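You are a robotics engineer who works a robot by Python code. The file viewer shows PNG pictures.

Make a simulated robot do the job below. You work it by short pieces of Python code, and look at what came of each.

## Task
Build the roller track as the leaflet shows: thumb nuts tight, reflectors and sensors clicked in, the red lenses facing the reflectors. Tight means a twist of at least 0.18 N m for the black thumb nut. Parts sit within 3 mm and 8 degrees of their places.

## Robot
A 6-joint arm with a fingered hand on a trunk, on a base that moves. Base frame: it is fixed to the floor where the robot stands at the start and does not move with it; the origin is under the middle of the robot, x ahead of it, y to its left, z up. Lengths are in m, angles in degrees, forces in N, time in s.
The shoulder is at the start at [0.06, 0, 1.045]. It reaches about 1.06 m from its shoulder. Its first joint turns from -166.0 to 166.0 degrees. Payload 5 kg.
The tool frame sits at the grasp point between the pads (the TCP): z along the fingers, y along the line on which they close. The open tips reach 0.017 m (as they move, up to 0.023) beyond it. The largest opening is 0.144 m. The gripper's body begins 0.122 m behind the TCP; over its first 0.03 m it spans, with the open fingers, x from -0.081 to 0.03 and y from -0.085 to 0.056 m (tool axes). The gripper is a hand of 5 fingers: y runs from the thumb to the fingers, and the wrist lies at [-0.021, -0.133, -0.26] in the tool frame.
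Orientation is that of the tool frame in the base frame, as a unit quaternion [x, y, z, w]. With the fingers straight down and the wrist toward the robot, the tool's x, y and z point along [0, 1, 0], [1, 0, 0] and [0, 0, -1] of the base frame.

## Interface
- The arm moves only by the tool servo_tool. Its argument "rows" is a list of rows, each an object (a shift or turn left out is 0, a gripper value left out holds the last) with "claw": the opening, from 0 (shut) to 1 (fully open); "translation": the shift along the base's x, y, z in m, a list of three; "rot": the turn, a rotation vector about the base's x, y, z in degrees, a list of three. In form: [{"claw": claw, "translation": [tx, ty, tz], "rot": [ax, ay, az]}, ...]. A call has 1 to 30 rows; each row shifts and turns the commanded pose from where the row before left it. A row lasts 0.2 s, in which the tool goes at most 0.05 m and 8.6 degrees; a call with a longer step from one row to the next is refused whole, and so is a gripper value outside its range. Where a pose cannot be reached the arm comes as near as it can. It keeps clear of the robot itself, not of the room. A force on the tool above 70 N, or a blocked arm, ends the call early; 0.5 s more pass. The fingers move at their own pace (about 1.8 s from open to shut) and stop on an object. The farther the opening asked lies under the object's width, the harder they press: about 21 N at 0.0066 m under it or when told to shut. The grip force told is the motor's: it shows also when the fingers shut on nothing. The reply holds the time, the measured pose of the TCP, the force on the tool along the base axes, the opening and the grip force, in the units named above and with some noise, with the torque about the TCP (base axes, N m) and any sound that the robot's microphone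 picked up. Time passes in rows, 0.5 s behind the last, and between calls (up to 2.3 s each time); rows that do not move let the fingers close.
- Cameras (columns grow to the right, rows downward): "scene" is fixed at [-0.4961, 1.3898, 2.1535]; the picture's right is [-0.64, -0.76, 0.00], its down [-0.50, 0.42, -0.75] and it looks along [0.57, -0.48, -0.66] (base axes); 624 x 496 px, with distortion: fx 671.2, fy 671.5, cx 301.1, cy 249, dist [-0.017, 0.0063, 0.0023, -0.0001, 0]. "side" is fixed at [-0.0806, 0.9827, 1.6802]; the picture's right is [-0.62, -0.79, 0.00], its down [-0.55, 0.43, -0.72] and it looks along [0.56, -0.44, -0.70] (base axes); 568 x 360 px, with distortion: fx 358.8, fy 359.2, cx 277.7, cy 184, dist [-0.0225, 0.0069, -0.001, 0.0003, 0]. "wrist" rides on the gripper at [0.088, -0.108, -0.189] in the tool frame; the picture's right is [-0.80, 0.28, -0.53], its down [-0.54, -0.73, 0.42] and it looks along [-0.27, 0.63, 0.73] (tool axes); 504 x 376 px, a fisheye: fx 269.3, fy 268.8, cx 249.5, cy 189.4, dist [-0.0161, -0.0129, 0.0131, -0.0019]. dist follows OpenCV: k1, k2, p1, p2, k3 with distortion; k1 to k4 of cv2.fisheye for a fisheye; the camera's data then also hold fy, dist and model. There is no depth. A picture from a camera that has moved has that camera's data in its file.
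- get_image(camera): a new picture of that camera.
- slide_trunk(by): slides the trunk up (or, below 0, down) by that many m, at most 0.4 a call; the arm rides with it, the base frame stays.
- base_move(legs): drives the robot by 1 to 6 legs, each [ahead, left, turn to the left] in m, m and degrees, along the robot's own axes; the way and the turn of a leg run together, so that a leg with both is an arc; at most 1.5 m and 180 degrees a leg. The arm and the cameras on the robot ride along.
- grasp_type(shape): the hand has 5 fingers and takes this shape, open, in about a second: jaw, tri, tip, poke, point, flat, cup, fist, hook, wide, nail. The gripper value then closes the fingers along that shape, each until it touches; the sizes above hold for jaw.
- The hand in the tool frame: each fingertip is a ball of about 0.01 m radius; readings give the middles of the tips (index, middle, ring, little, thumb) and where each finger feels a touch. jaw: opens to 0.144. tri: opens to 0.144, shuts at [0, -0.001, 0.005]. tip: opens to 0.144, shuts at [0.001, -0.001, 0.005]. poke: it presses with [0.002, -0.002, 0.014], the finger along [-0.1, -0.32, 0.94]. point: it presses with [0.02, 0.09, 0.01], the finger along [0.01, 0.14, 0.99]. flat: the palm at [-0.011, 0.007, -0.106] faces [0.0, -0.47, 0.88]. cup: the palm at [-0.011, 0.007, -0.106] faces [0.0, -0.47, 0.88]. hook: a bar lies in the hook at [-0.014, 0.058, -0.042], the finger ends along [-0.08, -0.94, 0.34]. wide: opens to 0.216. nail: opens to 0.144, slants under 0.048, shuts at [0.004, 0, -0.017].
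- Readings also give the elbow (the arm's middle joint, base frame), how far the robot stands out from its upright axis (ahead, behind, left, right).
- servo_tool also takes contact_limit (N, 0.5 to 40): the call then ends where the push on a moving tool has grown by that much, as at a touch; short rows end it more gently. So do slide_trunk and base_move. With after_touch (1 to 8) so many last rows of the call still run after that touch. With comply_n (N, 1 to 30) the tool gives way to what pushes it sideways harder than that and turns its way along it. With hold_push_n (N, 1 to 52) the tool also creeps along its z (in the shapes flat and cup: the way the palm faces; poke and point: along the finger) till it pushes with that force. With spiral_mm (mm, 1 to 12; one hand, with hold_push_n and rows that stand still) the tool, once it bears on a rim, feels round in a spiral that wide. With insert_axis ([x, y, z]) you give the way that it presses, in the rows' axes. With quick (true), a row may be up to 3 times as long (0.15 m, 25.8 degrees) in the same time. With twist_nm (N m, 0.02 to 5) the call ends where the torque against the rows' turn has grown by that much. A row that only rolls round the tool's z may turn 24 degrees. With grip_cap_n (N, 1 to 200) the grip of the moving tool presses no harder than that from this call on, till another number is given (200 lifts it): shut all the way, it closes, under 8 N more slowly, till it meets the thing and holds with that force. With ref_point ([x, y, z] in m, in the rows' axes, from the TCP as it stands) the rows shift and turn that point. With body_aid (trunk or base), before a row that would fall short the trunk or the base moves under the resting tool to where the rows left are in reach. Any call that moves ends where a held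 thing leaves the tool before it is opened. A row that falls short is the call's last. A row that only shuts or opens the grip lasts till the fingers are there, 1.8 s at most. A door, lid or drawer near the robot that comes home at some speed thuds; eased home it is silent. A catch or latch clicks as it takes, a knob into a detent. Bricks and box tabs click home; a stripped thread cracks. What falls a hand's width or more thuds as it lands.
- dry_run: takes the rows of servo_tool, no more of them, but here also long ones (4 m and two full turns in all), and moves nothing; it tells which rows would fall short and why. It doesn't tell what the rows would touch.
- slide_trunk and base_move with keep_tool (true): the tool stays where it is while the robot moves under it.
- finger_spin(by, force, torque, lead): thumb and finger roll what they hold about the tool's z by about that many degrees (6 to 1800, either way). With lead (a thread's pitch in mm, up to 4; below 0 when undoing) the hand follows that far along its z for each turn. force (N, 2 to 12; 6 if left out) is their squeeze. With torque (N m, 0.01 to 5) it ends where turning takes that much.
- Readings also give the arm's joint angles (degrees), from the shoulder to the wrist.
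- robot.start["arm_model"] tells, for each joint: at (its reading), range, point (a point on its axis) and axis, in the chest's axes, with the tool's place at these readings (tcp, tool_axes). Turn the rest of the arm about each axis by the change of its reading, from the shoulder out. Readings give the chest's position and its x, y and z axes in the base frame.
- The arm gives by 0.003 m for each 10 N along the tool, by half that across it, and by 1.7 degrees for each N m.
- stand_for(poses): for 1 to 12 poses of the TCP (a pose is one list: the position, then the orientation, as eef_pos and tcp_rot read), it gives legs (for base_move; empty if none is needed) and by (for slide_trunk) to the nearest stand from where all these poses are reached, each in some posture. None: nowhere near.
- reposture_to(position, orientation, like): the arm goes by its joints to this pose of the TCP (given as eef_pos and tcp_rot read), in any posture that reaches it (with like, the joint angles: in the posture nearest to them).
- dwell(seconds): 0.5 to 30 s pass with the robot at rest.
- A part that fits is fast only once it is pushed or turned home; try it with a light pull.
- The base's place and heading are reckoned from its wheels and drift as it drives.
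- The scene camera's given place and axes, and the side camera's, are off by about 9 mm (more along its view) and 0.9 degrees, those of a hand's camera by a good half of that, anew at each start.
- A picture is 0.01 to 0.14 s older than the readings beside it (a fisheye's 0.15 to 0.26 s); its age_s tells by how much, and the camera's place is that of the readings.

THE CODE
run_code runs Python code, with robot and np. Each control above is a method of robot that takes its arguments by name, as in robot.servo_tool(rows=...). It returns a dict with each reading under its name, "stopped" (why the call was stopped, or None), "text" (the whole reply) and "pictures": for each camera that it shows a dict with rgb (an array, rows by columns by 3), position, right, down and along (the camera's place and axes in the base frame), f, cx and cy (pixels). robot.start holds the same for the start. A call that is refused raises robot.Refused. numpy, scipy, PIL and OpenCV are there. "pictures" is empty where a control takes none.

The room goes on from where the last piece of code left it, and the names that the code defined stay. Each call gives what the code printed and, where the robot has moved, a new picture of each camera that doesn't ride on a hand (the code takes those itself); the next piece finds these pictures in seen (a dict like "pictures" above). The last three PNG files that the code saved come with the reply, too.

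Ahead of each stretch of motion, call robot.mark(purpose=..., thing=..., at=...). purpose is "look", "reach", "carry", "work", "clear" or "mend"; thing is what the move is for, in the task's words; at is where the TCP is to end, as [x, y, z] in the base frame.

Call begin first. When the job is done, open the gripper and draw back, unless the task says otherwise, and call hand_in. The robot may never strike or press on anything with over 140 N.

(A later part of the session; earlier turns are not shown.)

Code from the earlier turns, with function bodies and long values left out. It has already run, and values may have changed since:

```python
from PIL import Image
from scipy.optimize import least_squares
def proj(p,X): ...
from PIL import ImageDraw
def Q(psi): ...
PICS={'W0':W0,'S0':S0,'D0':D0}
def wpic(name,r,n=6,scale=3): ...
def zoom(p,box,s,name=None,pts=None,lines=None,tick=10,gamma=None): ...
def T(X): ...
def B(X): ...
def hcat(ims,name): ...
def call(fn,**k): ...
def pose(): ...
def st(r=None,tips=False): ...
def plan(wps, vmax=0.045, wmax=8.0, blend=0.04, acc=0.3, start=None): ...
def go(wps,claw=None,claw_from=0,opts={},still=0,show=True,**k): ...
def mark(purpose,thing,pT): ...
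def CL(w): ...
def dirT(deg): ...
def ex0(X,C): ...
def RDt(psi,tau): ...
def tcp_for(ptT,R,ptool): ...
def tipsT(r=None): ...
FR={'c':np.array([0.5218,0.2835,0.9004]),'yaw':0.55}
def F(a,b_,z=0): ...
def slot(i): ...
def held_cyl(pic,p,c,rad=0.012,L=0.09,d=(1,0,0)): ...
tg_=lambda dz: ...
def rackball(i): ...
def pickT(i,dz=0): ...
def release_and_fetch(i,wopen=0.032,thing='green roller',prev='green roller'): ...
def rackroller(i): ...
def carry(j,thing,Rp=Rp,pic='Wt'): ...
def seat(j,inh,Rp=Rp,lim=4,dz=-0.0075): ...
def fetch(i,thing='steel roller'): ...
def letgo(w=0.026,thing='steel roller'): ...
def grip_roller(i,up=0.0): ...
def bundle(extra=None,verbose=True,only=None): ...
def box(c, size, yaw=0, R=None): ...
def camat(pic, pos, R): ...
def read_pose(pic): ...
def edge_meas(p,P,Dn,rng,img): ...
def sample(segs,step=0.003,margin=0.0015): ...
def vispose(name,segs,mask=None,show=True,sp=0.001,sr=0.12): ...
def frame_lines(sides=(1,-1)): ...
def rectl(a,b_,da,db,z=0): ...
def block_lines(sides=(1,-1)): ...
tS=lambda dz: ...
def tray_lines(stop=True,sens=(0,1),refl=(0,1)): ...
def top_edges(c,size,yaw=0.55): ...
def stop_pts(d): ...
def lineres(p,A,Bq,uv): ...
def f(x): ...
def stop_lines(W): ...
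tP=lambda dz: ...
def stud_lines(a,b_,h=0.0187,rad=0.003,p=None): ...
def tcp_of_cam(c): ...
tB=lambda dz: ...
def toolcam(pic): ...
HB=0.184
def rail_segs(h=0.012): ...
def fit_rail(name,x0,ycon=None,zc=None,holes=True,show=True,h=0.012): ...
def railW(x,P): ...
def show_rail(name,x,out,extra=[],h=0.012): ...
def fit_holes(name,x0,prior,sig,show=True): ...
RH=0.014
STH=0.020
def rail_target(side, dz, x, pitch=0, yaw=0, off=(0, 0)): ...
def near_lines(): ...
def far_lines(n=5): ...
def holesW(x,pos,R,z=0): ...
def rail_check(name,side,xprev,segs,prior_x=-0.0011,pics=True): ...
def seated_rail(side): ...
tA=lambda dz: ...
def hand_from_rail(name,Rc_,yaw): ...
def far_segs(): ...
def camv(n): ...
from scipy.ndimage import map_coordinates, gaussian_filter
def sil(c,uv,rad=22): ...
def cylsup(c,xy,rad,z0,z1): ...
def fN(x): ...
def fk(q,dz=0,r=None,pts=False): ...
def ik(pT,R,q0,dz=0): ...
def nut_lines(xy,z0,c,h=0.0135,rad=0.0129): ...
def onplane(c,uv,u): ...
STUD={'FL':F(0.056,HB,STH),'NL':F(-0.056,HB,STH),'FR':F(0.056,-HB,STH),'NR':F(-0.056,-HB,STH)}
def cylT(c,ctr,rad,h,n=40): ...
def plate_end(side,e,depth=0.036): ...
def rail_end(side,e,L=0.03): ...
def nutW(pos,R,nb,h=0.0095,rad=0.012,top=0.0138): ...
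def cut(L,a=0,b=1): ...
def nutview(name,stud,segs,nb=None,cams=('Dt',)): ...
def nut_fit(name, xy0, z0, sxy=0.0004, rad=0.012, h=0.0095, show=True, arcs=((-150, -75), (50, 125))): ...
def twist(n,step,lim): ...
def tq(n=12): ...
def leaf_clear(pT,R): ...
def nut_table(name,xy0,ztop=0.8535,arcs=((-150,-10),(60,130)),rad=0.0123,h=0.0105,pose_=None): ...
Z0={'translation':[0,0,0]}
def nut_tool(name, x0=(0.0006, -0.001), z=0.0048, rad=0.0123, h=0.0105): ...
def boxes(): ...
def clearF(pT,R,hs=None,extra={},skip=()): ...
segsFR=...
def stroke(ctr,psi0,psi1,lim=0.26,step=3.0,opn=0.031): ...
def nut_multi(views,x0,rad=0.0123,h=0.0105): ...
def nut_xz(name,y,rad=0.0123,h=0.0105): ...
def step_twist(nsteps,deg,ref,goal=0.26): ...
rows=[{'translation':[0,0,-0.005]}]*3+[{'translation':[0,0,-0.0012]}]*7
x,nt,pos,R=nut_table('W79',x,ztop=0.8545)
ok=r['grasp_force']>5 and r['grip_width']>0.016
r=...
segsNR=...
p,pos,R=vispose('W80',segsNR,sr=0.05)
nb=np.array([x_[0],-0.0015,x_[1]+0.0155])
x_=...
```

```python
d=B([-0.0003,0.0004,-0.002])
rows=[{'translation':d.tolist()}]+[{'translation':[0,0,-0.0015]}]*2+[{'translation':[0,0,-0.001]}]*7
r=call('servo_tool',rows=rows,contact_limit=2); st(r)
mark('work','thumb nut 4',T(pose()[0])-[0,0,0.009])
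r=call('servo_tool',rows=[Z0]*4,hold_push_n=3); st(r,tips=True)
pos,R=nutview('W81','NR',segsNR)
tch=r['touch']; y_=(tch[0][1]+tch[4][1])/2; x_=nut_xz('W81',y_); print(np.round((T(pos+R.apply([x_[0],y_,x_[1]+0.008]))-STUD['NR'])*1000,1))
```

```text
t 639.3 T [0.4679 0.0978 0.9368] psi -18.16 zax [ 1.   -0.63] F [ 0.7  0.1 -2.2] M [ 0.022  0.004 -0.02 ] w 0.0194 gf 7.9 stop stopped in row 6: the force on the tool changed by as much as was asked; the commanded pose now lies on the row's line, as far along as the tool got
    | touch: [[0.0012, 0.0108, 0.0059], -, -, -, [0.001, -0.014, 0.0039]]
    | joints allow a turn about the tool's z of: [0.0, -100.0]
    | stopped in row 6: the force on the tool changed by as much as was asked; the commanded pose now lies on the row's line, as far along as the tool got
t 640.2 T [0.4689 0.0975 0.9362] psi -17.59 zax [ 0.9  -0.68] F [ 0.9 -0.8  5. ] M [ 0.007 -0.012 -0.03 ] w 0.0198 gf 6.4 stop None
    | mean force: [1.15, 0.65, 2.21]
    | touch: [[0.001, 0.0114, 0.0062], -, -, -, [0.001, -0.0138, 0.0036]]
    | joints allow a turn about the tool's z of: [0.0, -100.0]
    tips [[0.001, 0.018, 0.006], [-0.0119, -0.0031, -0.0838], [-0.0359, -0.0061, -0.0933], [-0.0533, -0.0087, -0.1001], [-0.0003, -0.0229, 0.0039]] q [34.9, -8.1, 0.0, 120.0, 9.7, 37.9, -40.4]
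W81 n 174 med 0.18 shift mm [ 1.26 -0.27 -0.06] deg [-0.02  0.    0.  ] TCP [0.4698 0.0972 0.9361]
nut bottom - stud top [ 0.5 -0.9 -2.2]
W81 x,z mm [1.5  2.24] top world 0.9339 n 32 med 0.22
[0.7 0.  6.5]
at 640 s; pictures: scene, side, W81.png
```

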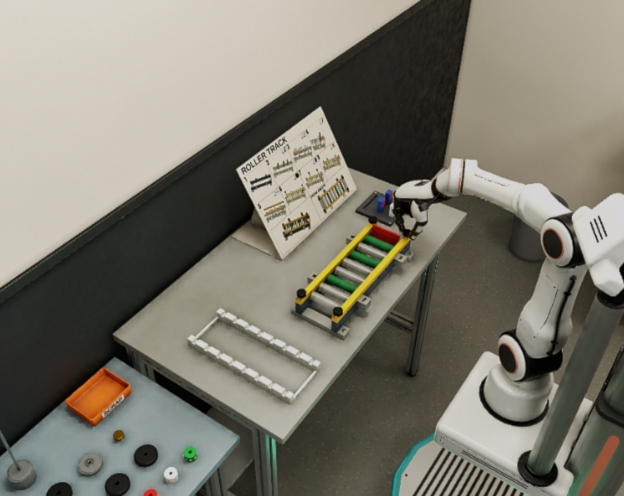

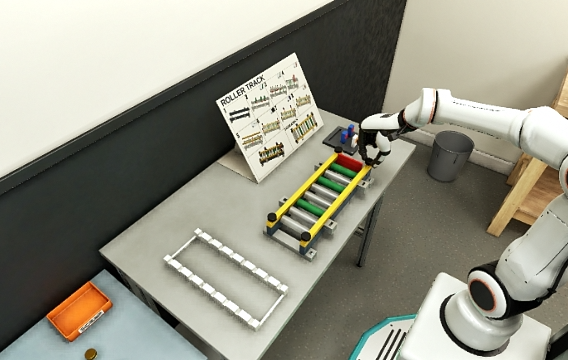

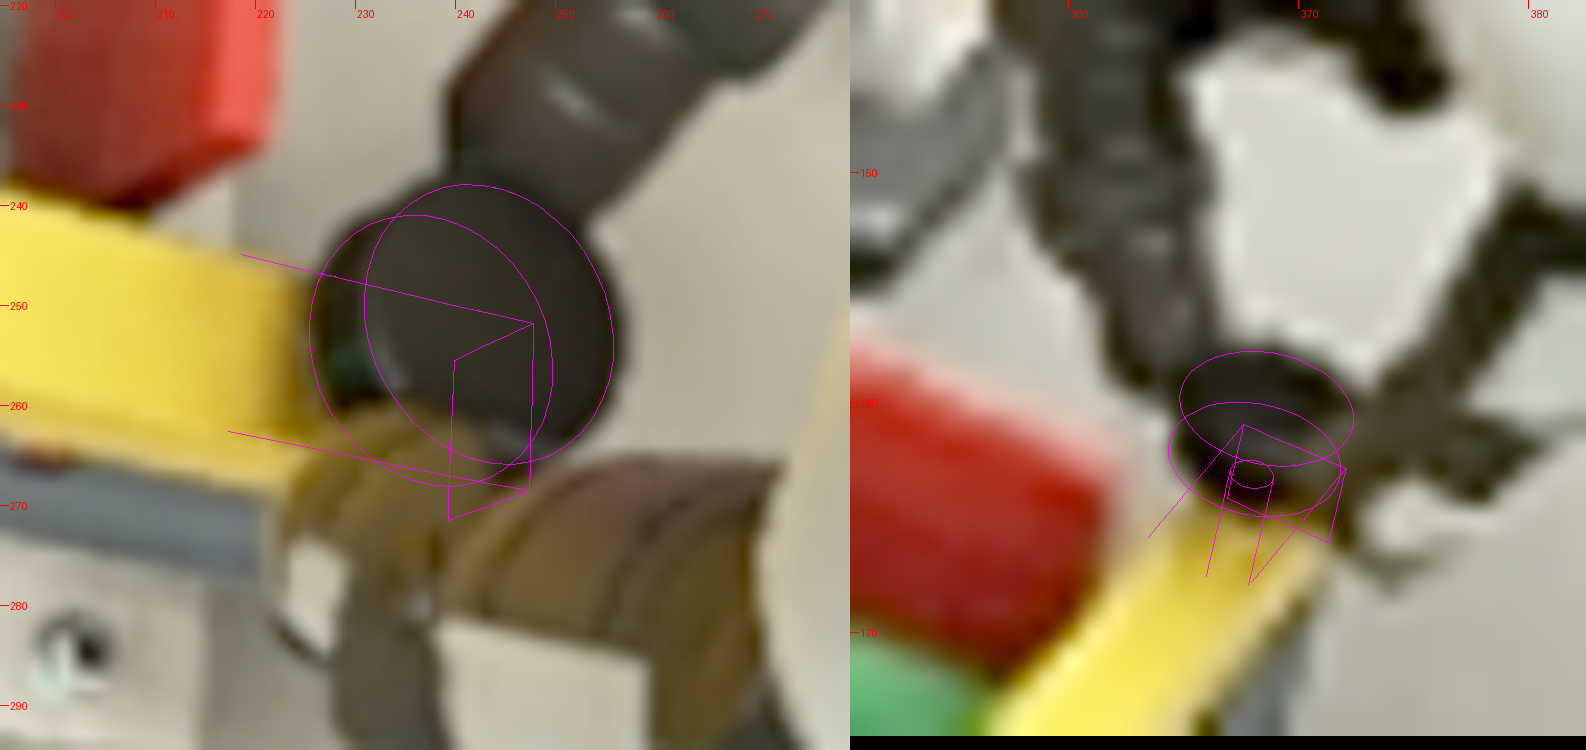

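```python
r=call('finger_spin',by=820,force=8,torque=0.12,lead=2.2); st(r,tips=True)
q=wpic('W82',r); p,pos,R=vispose('W82',segsNR,sr=0.05)
x=nut_multi([('W82',((-130,-40),(50,150)))],[0.4692,0.0988,0.931]) if False else None
nt=R.inv().apply(B(STUD['NR']+[0.0007,0,0.008])-pos); print('axis in tool',np.round(nt*1000,1)); nut_xz('W82',nt[1])
zoom(q,(190,200,300,310),9,'W82.png',gamma=.6)
```

```text
t 676.3 T [0.4676 0.0985 0.9297] psi -17.67 zax [ 0.74 -0.64] F [-0.4 -0.2  0.4] M [0.012 0.007 0.02 ] w 0.0281 gf 0.0 stop None
    | fingers rolled: 819.0
    | strokes: 18
    tips [[0.0071, 0.0232, 0.0056], [-0.0122, -0.0041, -0.0734], [-0.0352, -0.008, -0.0848], [-0.0513, -0.0104, -0.0918], [-0.0054, -0.0271, 0.0045]] q [34.9, -7.8, 0.0, 120.6, 10.5, 37.1, -40.9]
W82 n 167 med 0.15 shift mm [ 1.16 -0.51  0.02] deg [-0.02 -0.    0.03] TCP [0.4693 0.0974 0.9297]
axis in tool [ 1.3 -0.6  2.4]
W82 x,z mm [ 1.42 -0.65] top world 0.9303 n 32 med 0.13
at 676 s; pictures: scene, side, W82.png
```

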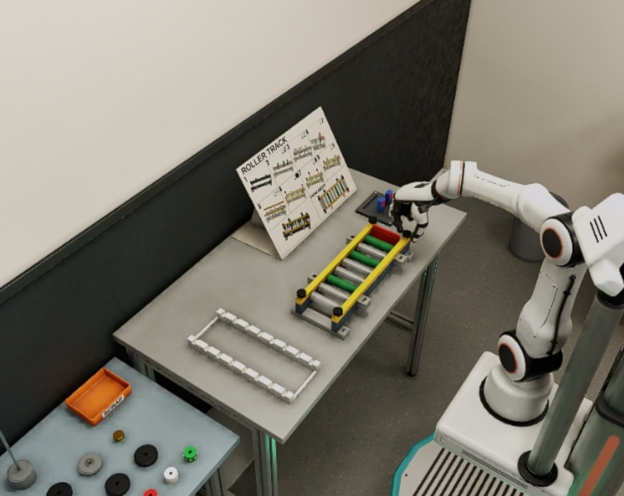

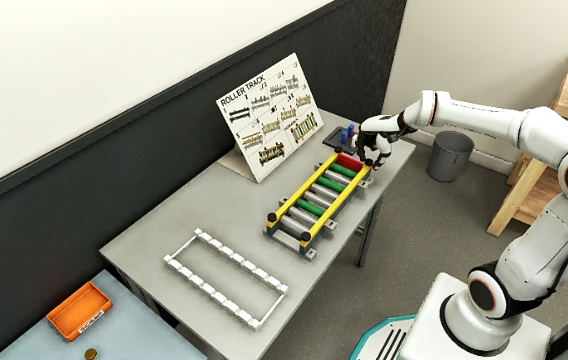

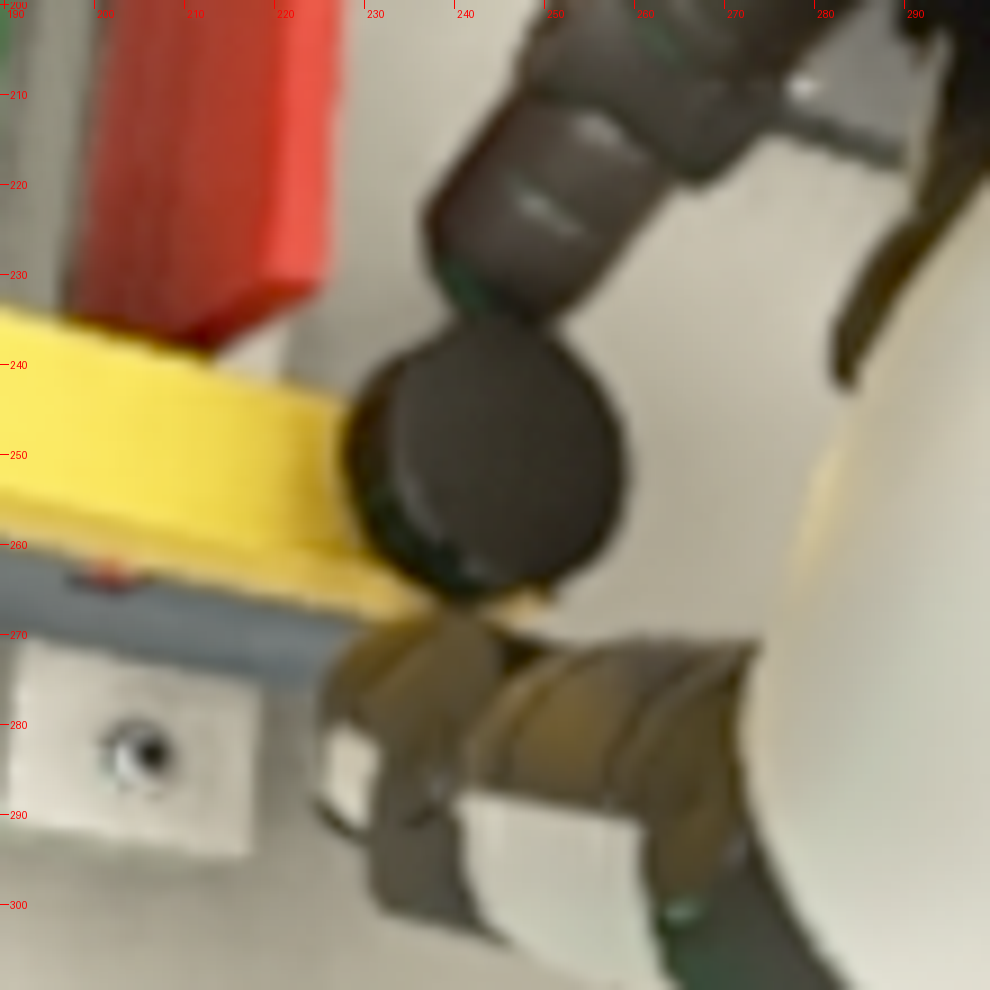

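```python
pos,R=pose(); d=R.apply([0.0004,0,0]); d[2]=-0.001
r=call('servo_tool',rows=[{'translation':d.tolist()}])
r=call('finger_spin',by=540,force=9); st(r,tips=True)
q=wpic('W83',r); p,pos,R=vispose('W83',segsNR,sr=0.05)
nt=R.inv().apply(B(STUD['NR']+[0.0007,0,0.008])-pos); print('axis in tool',np.round(nt*1000,1)); nut_xz('W83',nt[1])
zoom(q,(190,200,300,310),9,'W83.png',gamma=.6)
```

```text
t 703.4 T [0.469  0.0988 0.9281] psi -17.59 zax [ 0.9  -0.68] F [0.4 0.5 0.1] M [0.003 0.01  0.   ] w 0.0315 gf 0.2 stop None
    | mean force: [0.12, -0.01, 0.29]
    | fingers rolled: 509.0
    | strokes: 12
    tips [[0.002, 0.0241, 0.006], [-0.0124, -0.0035, -0.072], [-0.0349, -0.0089, -0.0832], [-0.0527, -0.01, -0.0918], [0.0004, -0.0286, 0.0038]] q [34.9, -7.7, 0.0, 120.7, 10.6, 36.9, -40.8]
W83 n 165 med 0.14 shift mm [ 1.12 -1.15  0.52] deg [-0.01 -0.    0.08] TCP [0.4699 0.0978 0.9284]
axis in tool [ 0.8 -1.   1.1]
W83 x,z mm [ 0.98 -0.06] top world 0.9279 n 32 med 0.17
at 703 s; pictures: scene, side, W83.png
```

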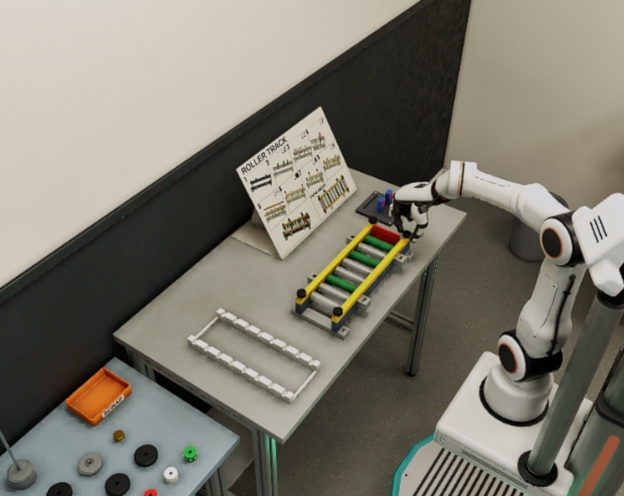

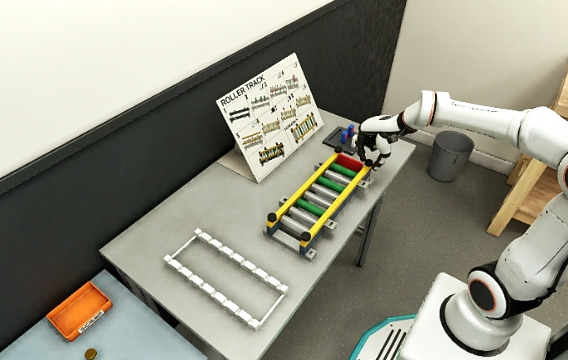

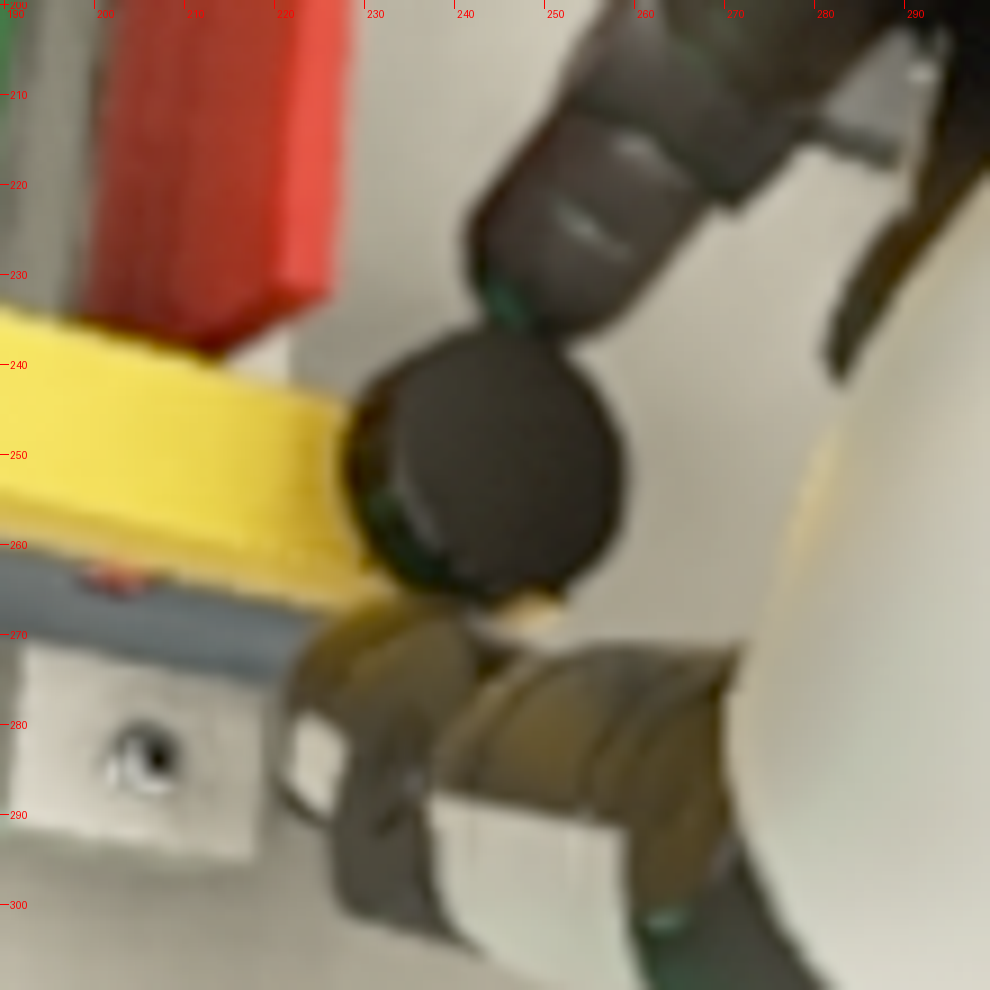

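```python
r=call('finger_spin',by=400,force=10); st(r,tips=True)
q=wpic('W84',r); nx=nut_tool('W84',z=-0.0005,x0=(0,-0.001))
zoom(q,(190,200,300,310),9,'W84.png',gamma=.6)
```

```text
t 710.6 T [0.469  0.0988 0.9281] psi -17.59 zax [ 0.9  -0.68] F [ 0.1  0.2 -0.8] M [ 0.026 -0.017  0.02 ] w 0.031 gf 0.0 stop it turns too hard, or the strokes slip, at about 0.19 N m
    | mean force: [0.27, -0.17, -0.12]
    | fingers rolled: 64.0
    | strokes: 2
    | stopped: it turns too hard, or the strokes slip, at about 0.19 N m
    tips [[0.0009, 0.0235, 0.0048], [-0.0119, -0.0044, -0.073], [-0.0349, -0.0089, -0.0832], [-0.0509, -0.0095, -0.0927], [0.0004, -0.0286, 0.0038]] q [34.9, -7.7, 0.0, 120.7, 10.6, 36.9, -40.8]
W84 nut axis in tool mm [ 1.11 -1.67] n 28 med 0.14
at 711 s; pictures: scene, side, W84.png
```

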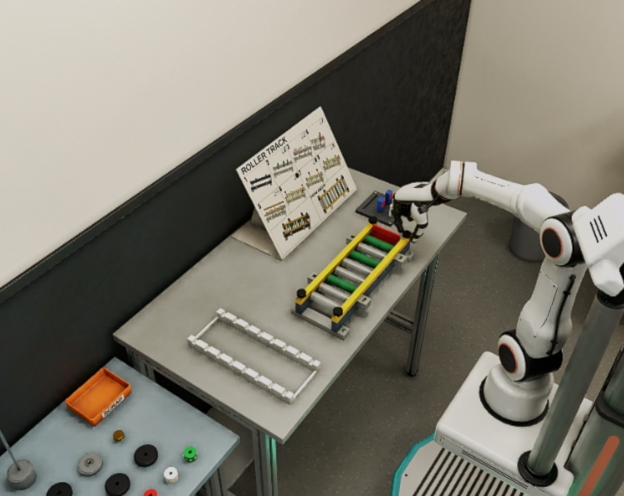

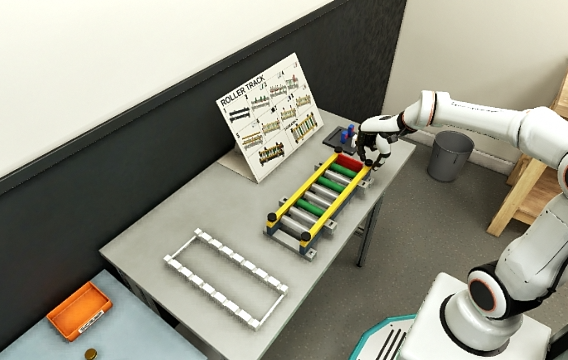

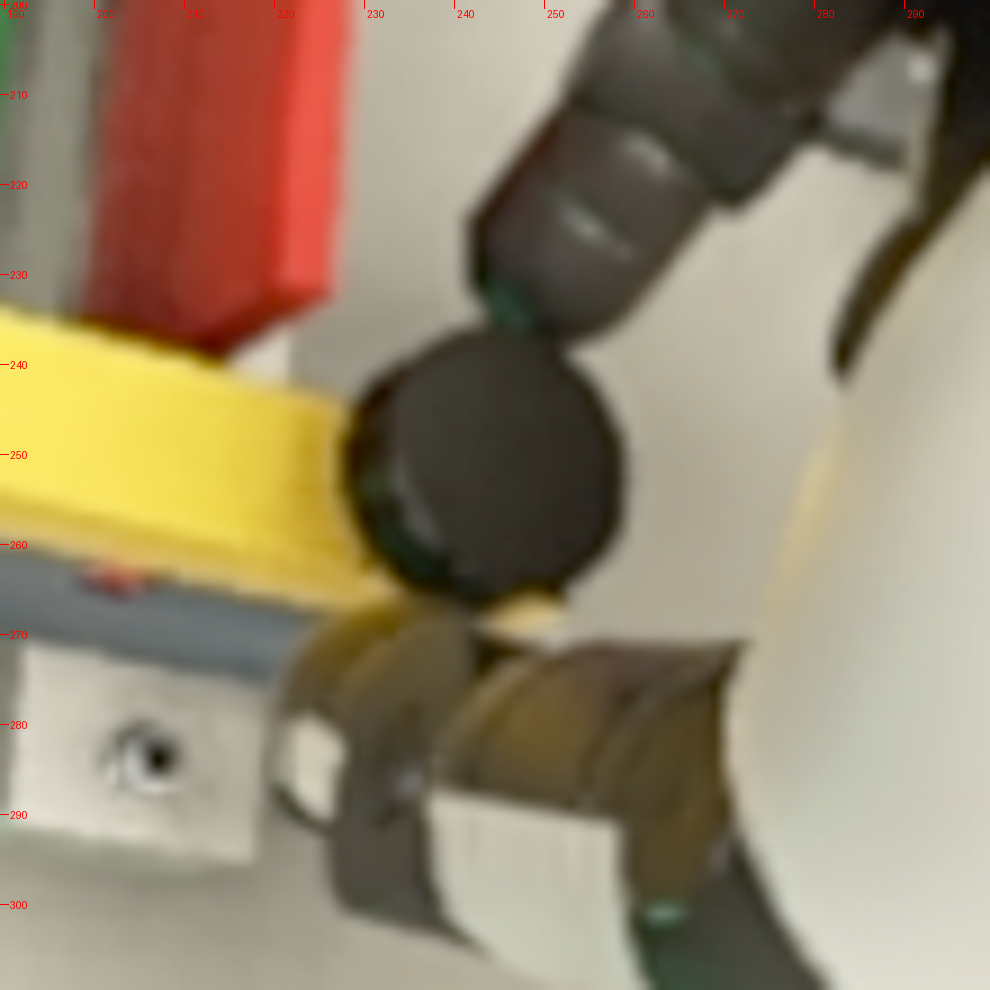

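```python
pos,R=pose()
r=call('servo_tool',rows=[{'rot':[0,0,a]} for a in (4,6,6,3)]+[Z0],ref_point=R.apply([0.001,-0.0015,0.005]).tolist()); st(r)
q=wpic('W85',r); nx=nut_tool('W85',z=-0.0005,x0=(0,-0.001))
pos,R=pose(); d=R.apply([0.6*(nx[0]-0.0007),0,0]); d[2]=0
rows=([{'translation':d.tolist(),'claw':CL(0.027)},Z0] if abs(nx[0]-0.0007)>0.001 else [])+[{'claw':0.0},Z0,Z0]
r=call('servo_tool',rows=rows,grip_cap_n=21); st(r,tips=True)
q=wpic('W86',r); nx=nut_tool('W86',z=-0.0005,x0=(0,-0.001))
r=step_twist(5,8,[nx[0],nx[1],0.005],goal=0.25)
q=wpic('W87',r); nut_tool('W87',z=-0.0005,x0=(0,-0.001))
hcat([zoom(PICS[n],(195,205,285,305),8,gamma=.6) for n in ('W86','W87')],'W87.png')
```

```text
t 711.8 T [0.4696 0.0993 0.9297] psi 1.10 zax [ 1.45 -0.18] F [0.6 0.  1.2] M [ 0.003  0.01  -0.01 ] w 0.0319 gf 0.1 stop None
    | joints allow a turn about the tool's z of: [20.0, -80.0]
W85 nut axis in tool mm [ 1.52 -1.18] n 28 med 0.21
t 713.7 T [0.4695 0.0995 0.9293] psi 0.94 zax [ 1.22 -0.07] F [-1.   0.2  0. ] M [ 0.01  -0.003  0.02 ] w 0.0232 gf 21.1 stop None
    | mean force: [-0.27, 0.05, 0.23]
    | touch: [[0.0, 0.0107, 0.0052], -, -, -, [0.0012, -0.0151, 0.0043]]
    | joints allow a turn about the tool's z of: [20.0, -80.0]
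    tips [[0.0008, 0.0163, 0.0051], [-0.0113, -0.0048, -0.0805], [-0.0341, -0.0084, -0.0904], [-0.0509, -0.0102, -0.0977], [0.0001, -0.0233, 0.0047]] q [40.1, -3.2, 0.0, 116.3, 24.2, 49.5, -76.9]
W86 nut axis in tool mm [ 0.93 -2.28] n 28 med 0.15
psi -6.6 M [-0.01, 0.01, 0.1] F [1.6, 3.1, 0.3] idx [0.0008, 0.0163, 0.0051] thb [-0.0013, -0.023, 0.0037] touch [0.0003, 0.0114, 0.0052] [-0.0006, -0.0143, 0.0038] []
psi -14.5 M [0.0, -0.03, 0.1] F [0.4, -0.6, -0.1] idx [0.0008, 0.0163, 0.0051] thb [-0.0013, -0.023, 0.0037] touch [0.0017, 0.0111, 0.0051] [-0.0026, -0.0149, 0.0045] []
psi -22.5 M [0.0, -0.09, 0.18] F [2.2, -1.5, 1.1] idx [0.0015, 0.018, 0.005] thb [-0.0035, -0.0219, 0.003] touch [0.0011, 0.011, 0.0046] [-0.002, -0.015, 0.0033] []
psi -30.4 M [0.0, -0.06, 0.25] F [2.2, -0.5, -0.3] idx [0.0015, 0.018, 0.005] thb [-0.0022, -0.0213, 0.0031] touch [0.0013, 0.0113, 0.0045] [-0.0015, -0.0144, 0.0029] []
W87 nut axis in tool mm [ 1.3  -1.73] n 28 med 0.15
at 718 s; pictures: scene, side, W85.png, W86.png, W87.png
```

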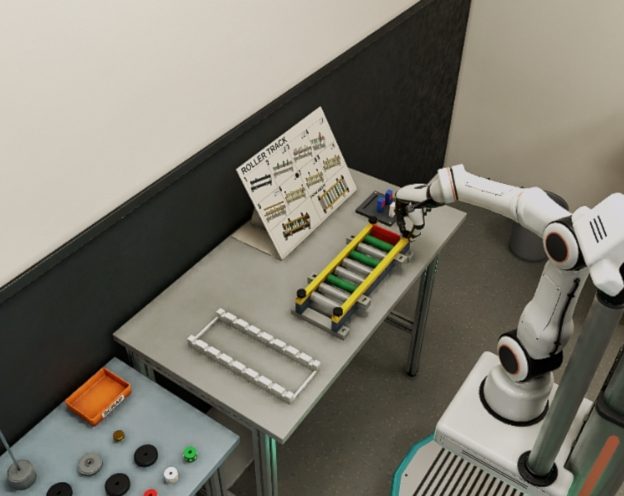

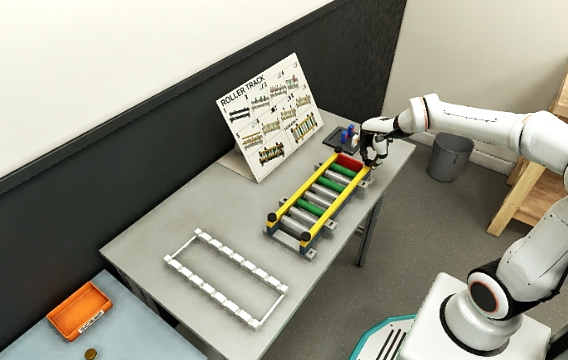

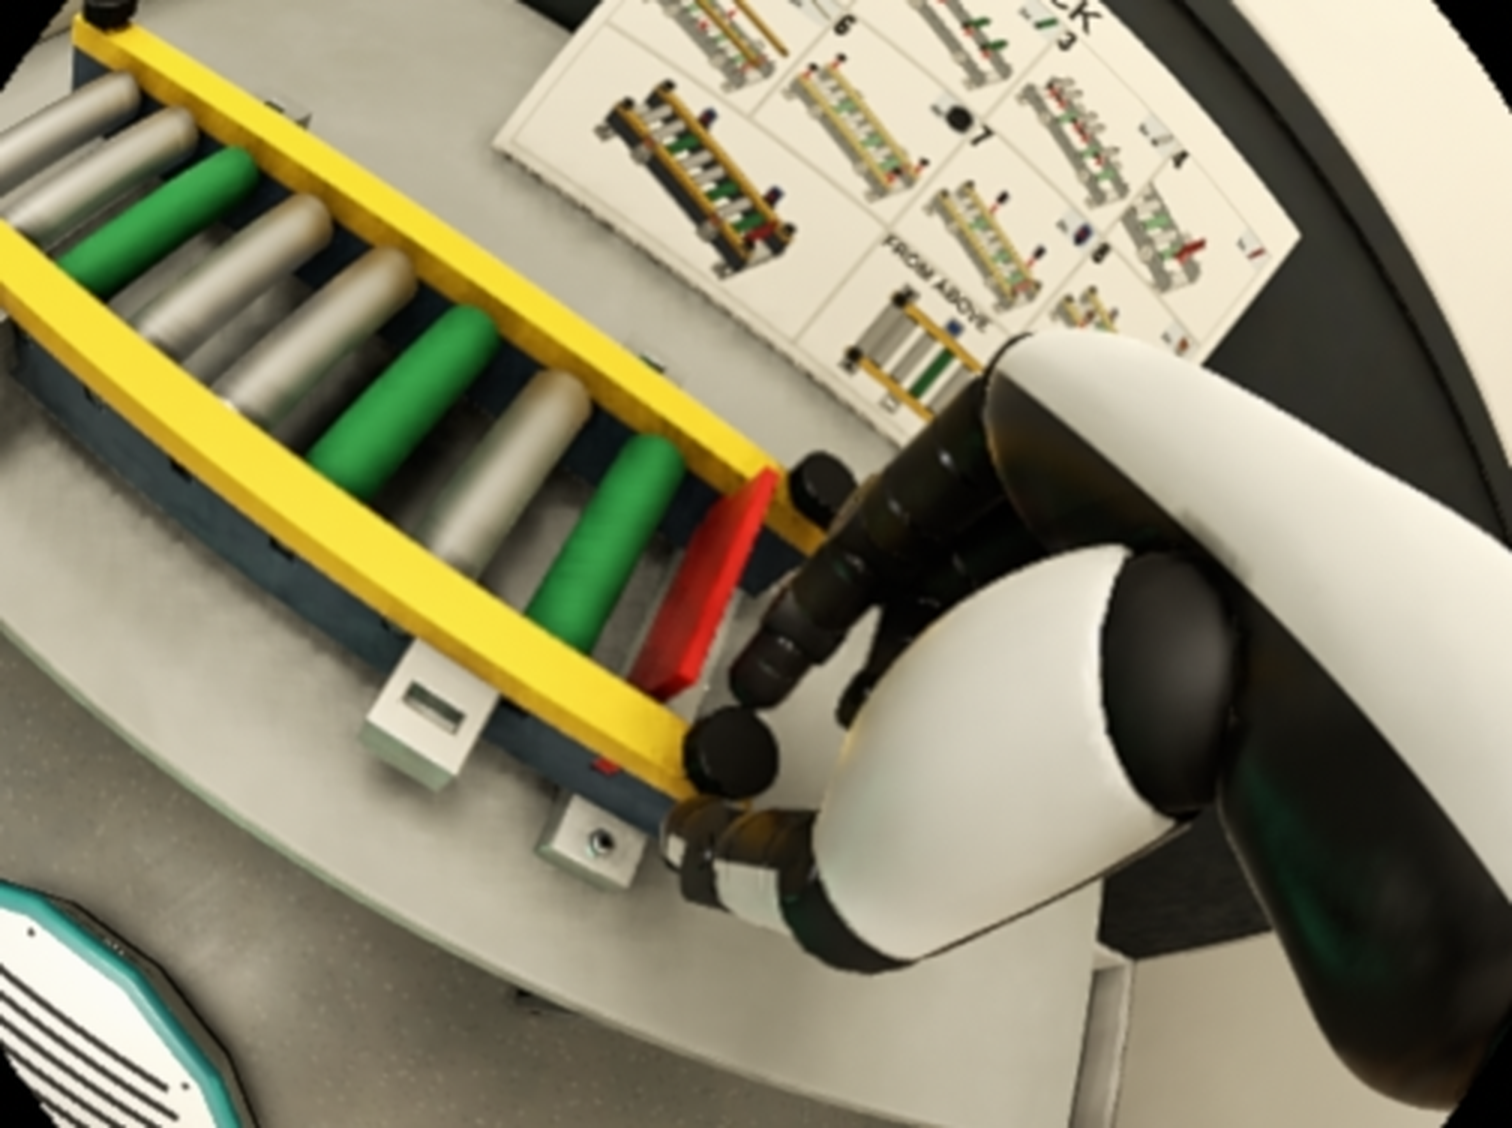

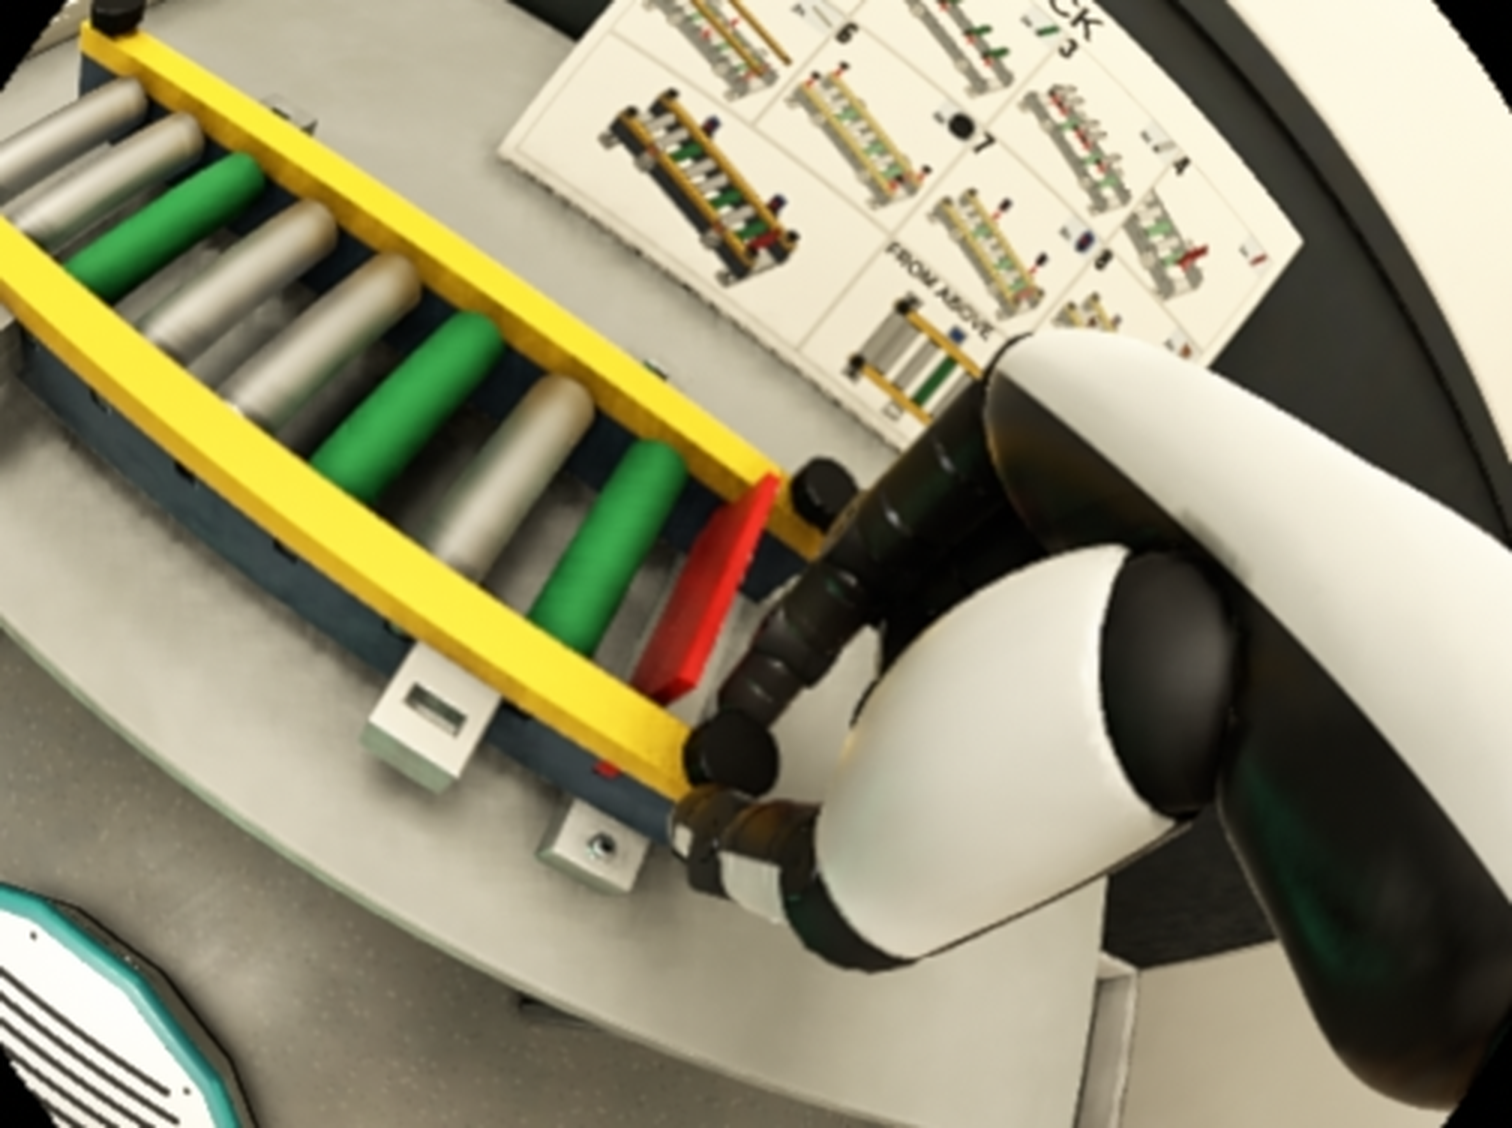

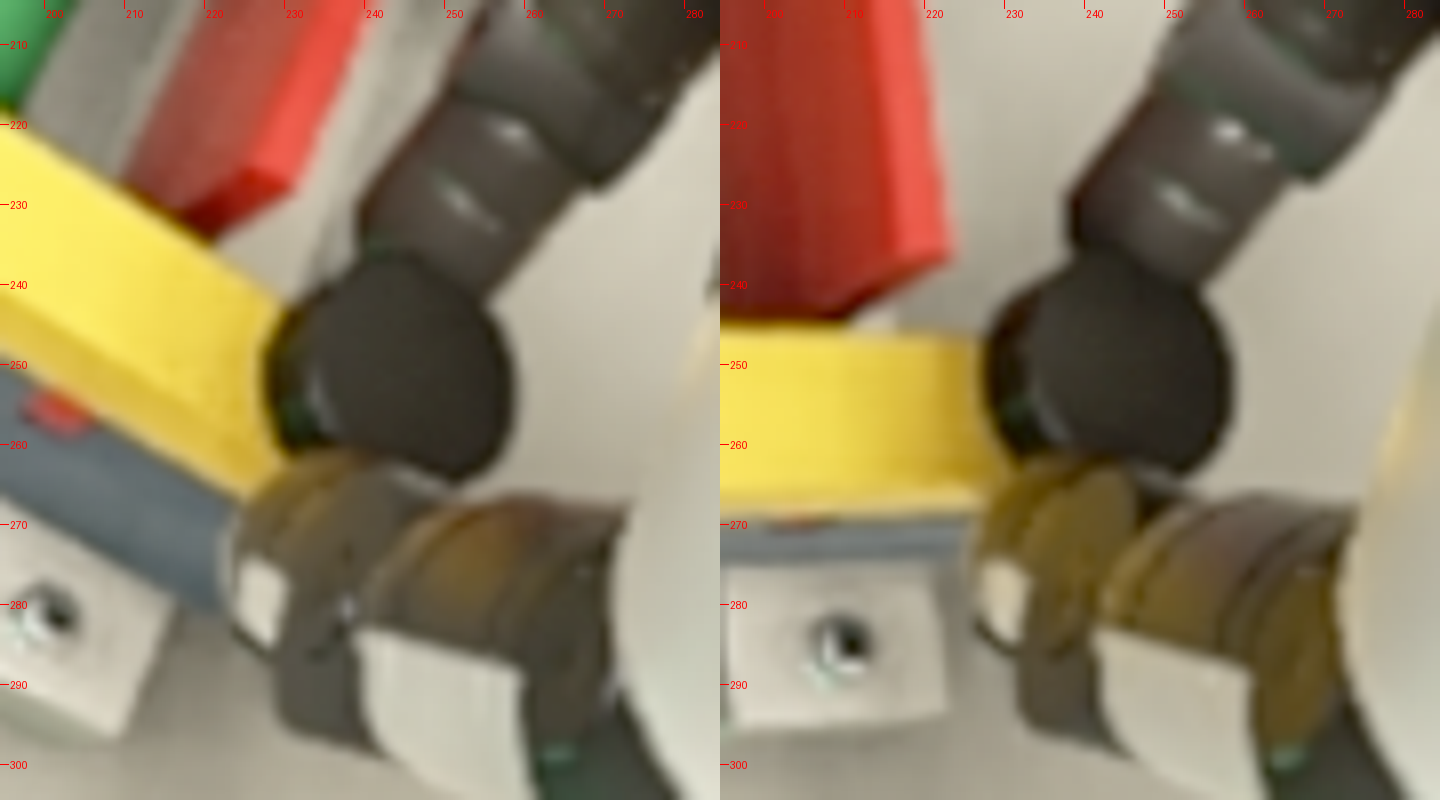

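```python
r=step_twist(1,4.5,[nx[0],nx[1],0.005])
r=call('servo_tool',rows=[Z0]); st(r)
ims=[]
for n,bx in (('W63',(235,305,355,376)),('W66',(215,310,335,376)),('W65',(195,120,300,225)),('W71',(260,295,380,376))):
    if 'vis' not in PICS[n]: vispose(n,segsFR,sr=0.05)
    c=camv(n); ims.append(zoom(c,bx,7,lines=tray_lines(False),gamma=.7))
hcat(ims[:2],'a.png'); hcat(ims[2:],'b.png')
```

```text
psi -35.0 M [0.0, -0.08, 0.23] F [2.5, 0.5, -0.3] idx [0.0012, 0.0183, 0.0045] thb [-0.0005, -0.0219, 0.0038] touch [-0.0003, 0.0114, 0.0054] [0.0001, -0.0145, 0.0027] []
t 718.7 T [0.4673 0.0974 0.9276] psi -34.95 zax [ 0.89 -0.77] F [ 1.3 -1.9 -0.7] M [-0.027 -0.024  0.27 ] w 0.0221 gf 20.9 stop None
    | mean force: [2.66, -0.7, -0.14]
    | touch: [[0.0002, 0.0109, 0.0047], -, -, -, [0.0003, -0.0137, 0.0036]]
    | joints allow a turn about the tool's z of: [220.0, 0.0]
W71 n 94 med 0.09 shift mm [ 0.23 -0.34  0.78] deg [-0.01  0.    0.01] TCP [0.5814 0.1012 0.9279]
at 719 s; pictures: scene, side, a.png, b.png
```

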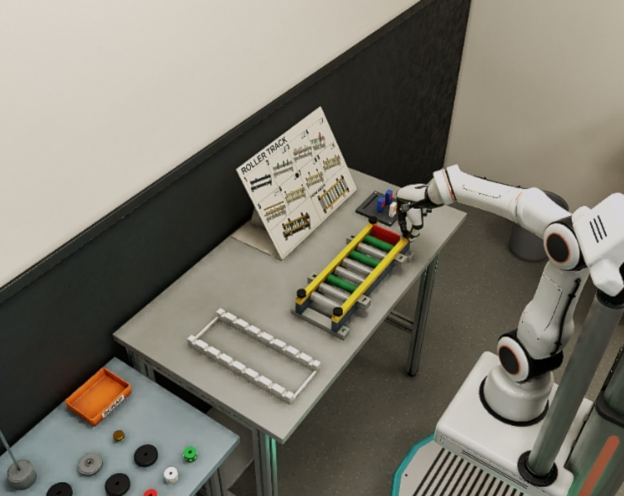

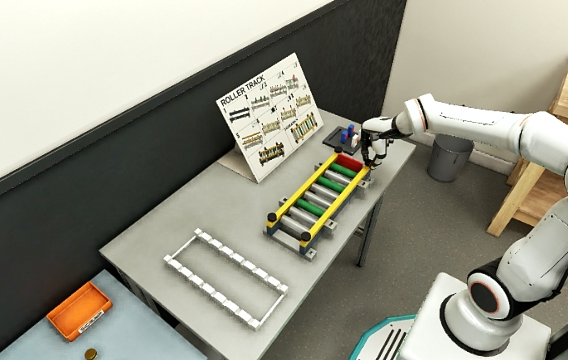

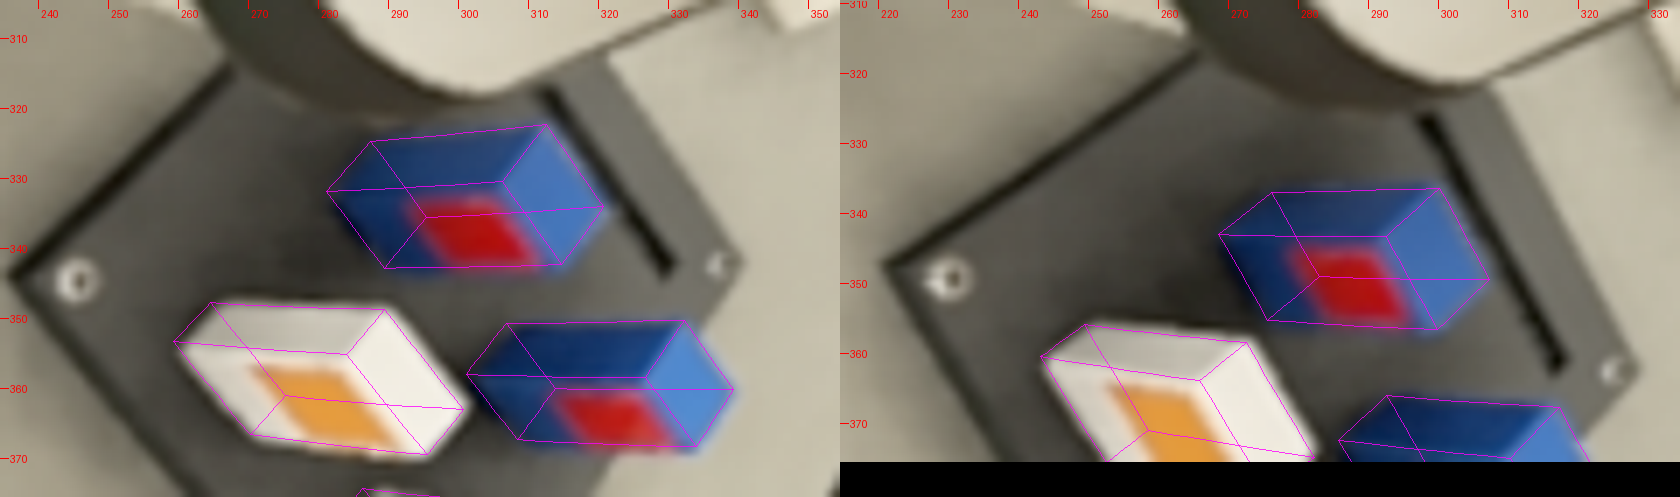

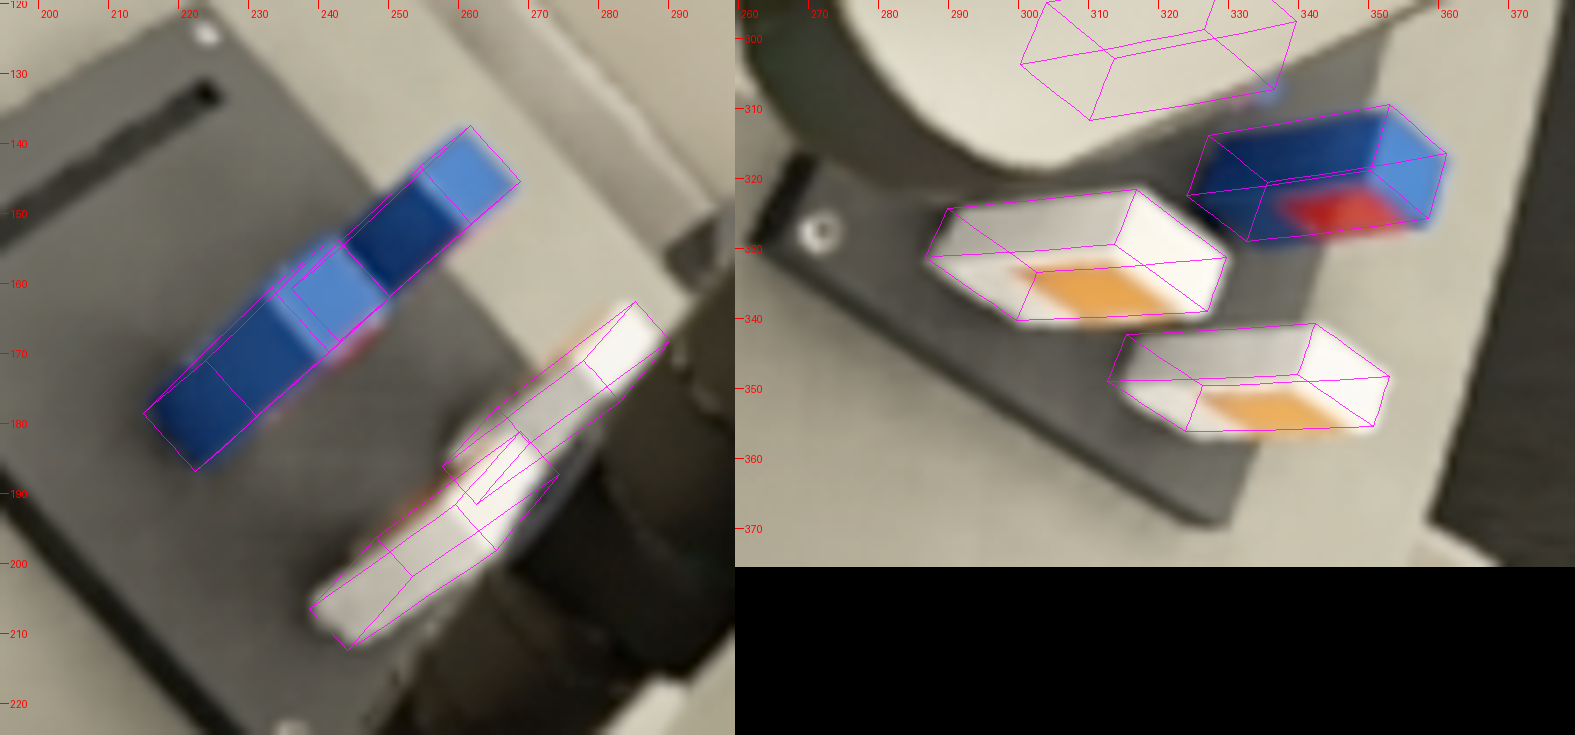

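```python
def blockview(n,a,b_,hole,s=14,w=22,segs=None):
    pic=PICS[n]
    e=rectl(np.sign(a)*0.078,b_,0.014,0.014)
    c=camv(n); 
    # local 2D shift from block's outline (three free edges)
    sg=[B([F(np.sign(a)*0.068,b_-0.014),F(np.sign(a)*0.092,b_-0.014),F(np.sign(a)*0.092,b_+0.014),F(np.sign(a)*0.068,b_+0.014)])]
    P,D=sample(sg,0.002); x=np.zeros(2); img=pic['rgb'].astype(float)
    for rng in (3,2,1.5):
        sh=B([x[0],x[1],0]); m,nn,ok=edge_meas(c,P+sh,D,rng,img)
        x=least_squares(lambda x: np.r_[((proj(c,P+B([x[0],x[1],0]))-m)*nn).sum(1)[ok]/0.5,x/0.003],x,x_scale=1e-3,loss='cauchy').x
    sh=B([x[0],x[1],0]); uv=proj(c,[B(F(a,b_))])[0].astype(int)
    # rectified view
    g=np.arange(-0.018,0.018,0.00008); A_,B_=np.meshgrid(g,g,indexing='ij')
    Pw=B(FR['c']+(np.sign(a)*0.078-A_.ravel())[:,None]*dirT(FR['yaw'])+(b_-B_.ravel())[:,None]*dirT(FR['yaw']+90))+sh
    uv=proj(c,Pw); out=np.stack([map_coordinates(img[...,k],[uv[:,1],uv[:,0]],order=3,mode='nearest') for k in range(3)],-1).reshape(len(g),len(g),3)
    im=Image.fromarray(np.clip(out,0,255).astype(np.uint8)); d=ImageDraw.Draw(im)
    f=lambda t:(t+0.018)/0.00008
    for t in np.arange(-0.014,0.0141,0.002):
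        d.line([(f(t),0),(f(t),8)],fill='red'); d.line([(0,f(t)),(8,f(t))],fill='red')
    da=np.sign(a)*0.078-a
    d.rectangle([f(-hole[1]),f(da-hole[0]),f(hole[1]),f(da+hole[0])],outline=(255,0,255)); d.rectangle([f(-0.014),f(-0.014),f(0.014),f(0.014)],outline=(0,255,255)); d.text((12,12),n+' %.1f %.1f'%(x[0]*1000,x[1]*1000),fill='red')
    return im
ims=[blockview('W65',0.079,-0.11,(0.0054,0.0054)),blockview('W68',0.079,-0.11,(0.0054,0.0054)),blockview('W44',0.079,0.09,(0.0054,0.0054)),blockview('W41',0.079,0.09,(0.0054,0.0054))]
hcat(ims,'a.png')
ims=[blockview('W63',-0.079,-0.11,(0.003,0.008)),blockview('W80',-0.079,-0.11,(0.003,0.008)),blockview('W38',-0.079,0.09,(0.003,0.008)),blockview('W55',-0.079,0.09,(0.003,0.008))]
hcat(ims,'b.png')
```

```text
at 719 s; pictures: a.png, b.png
```

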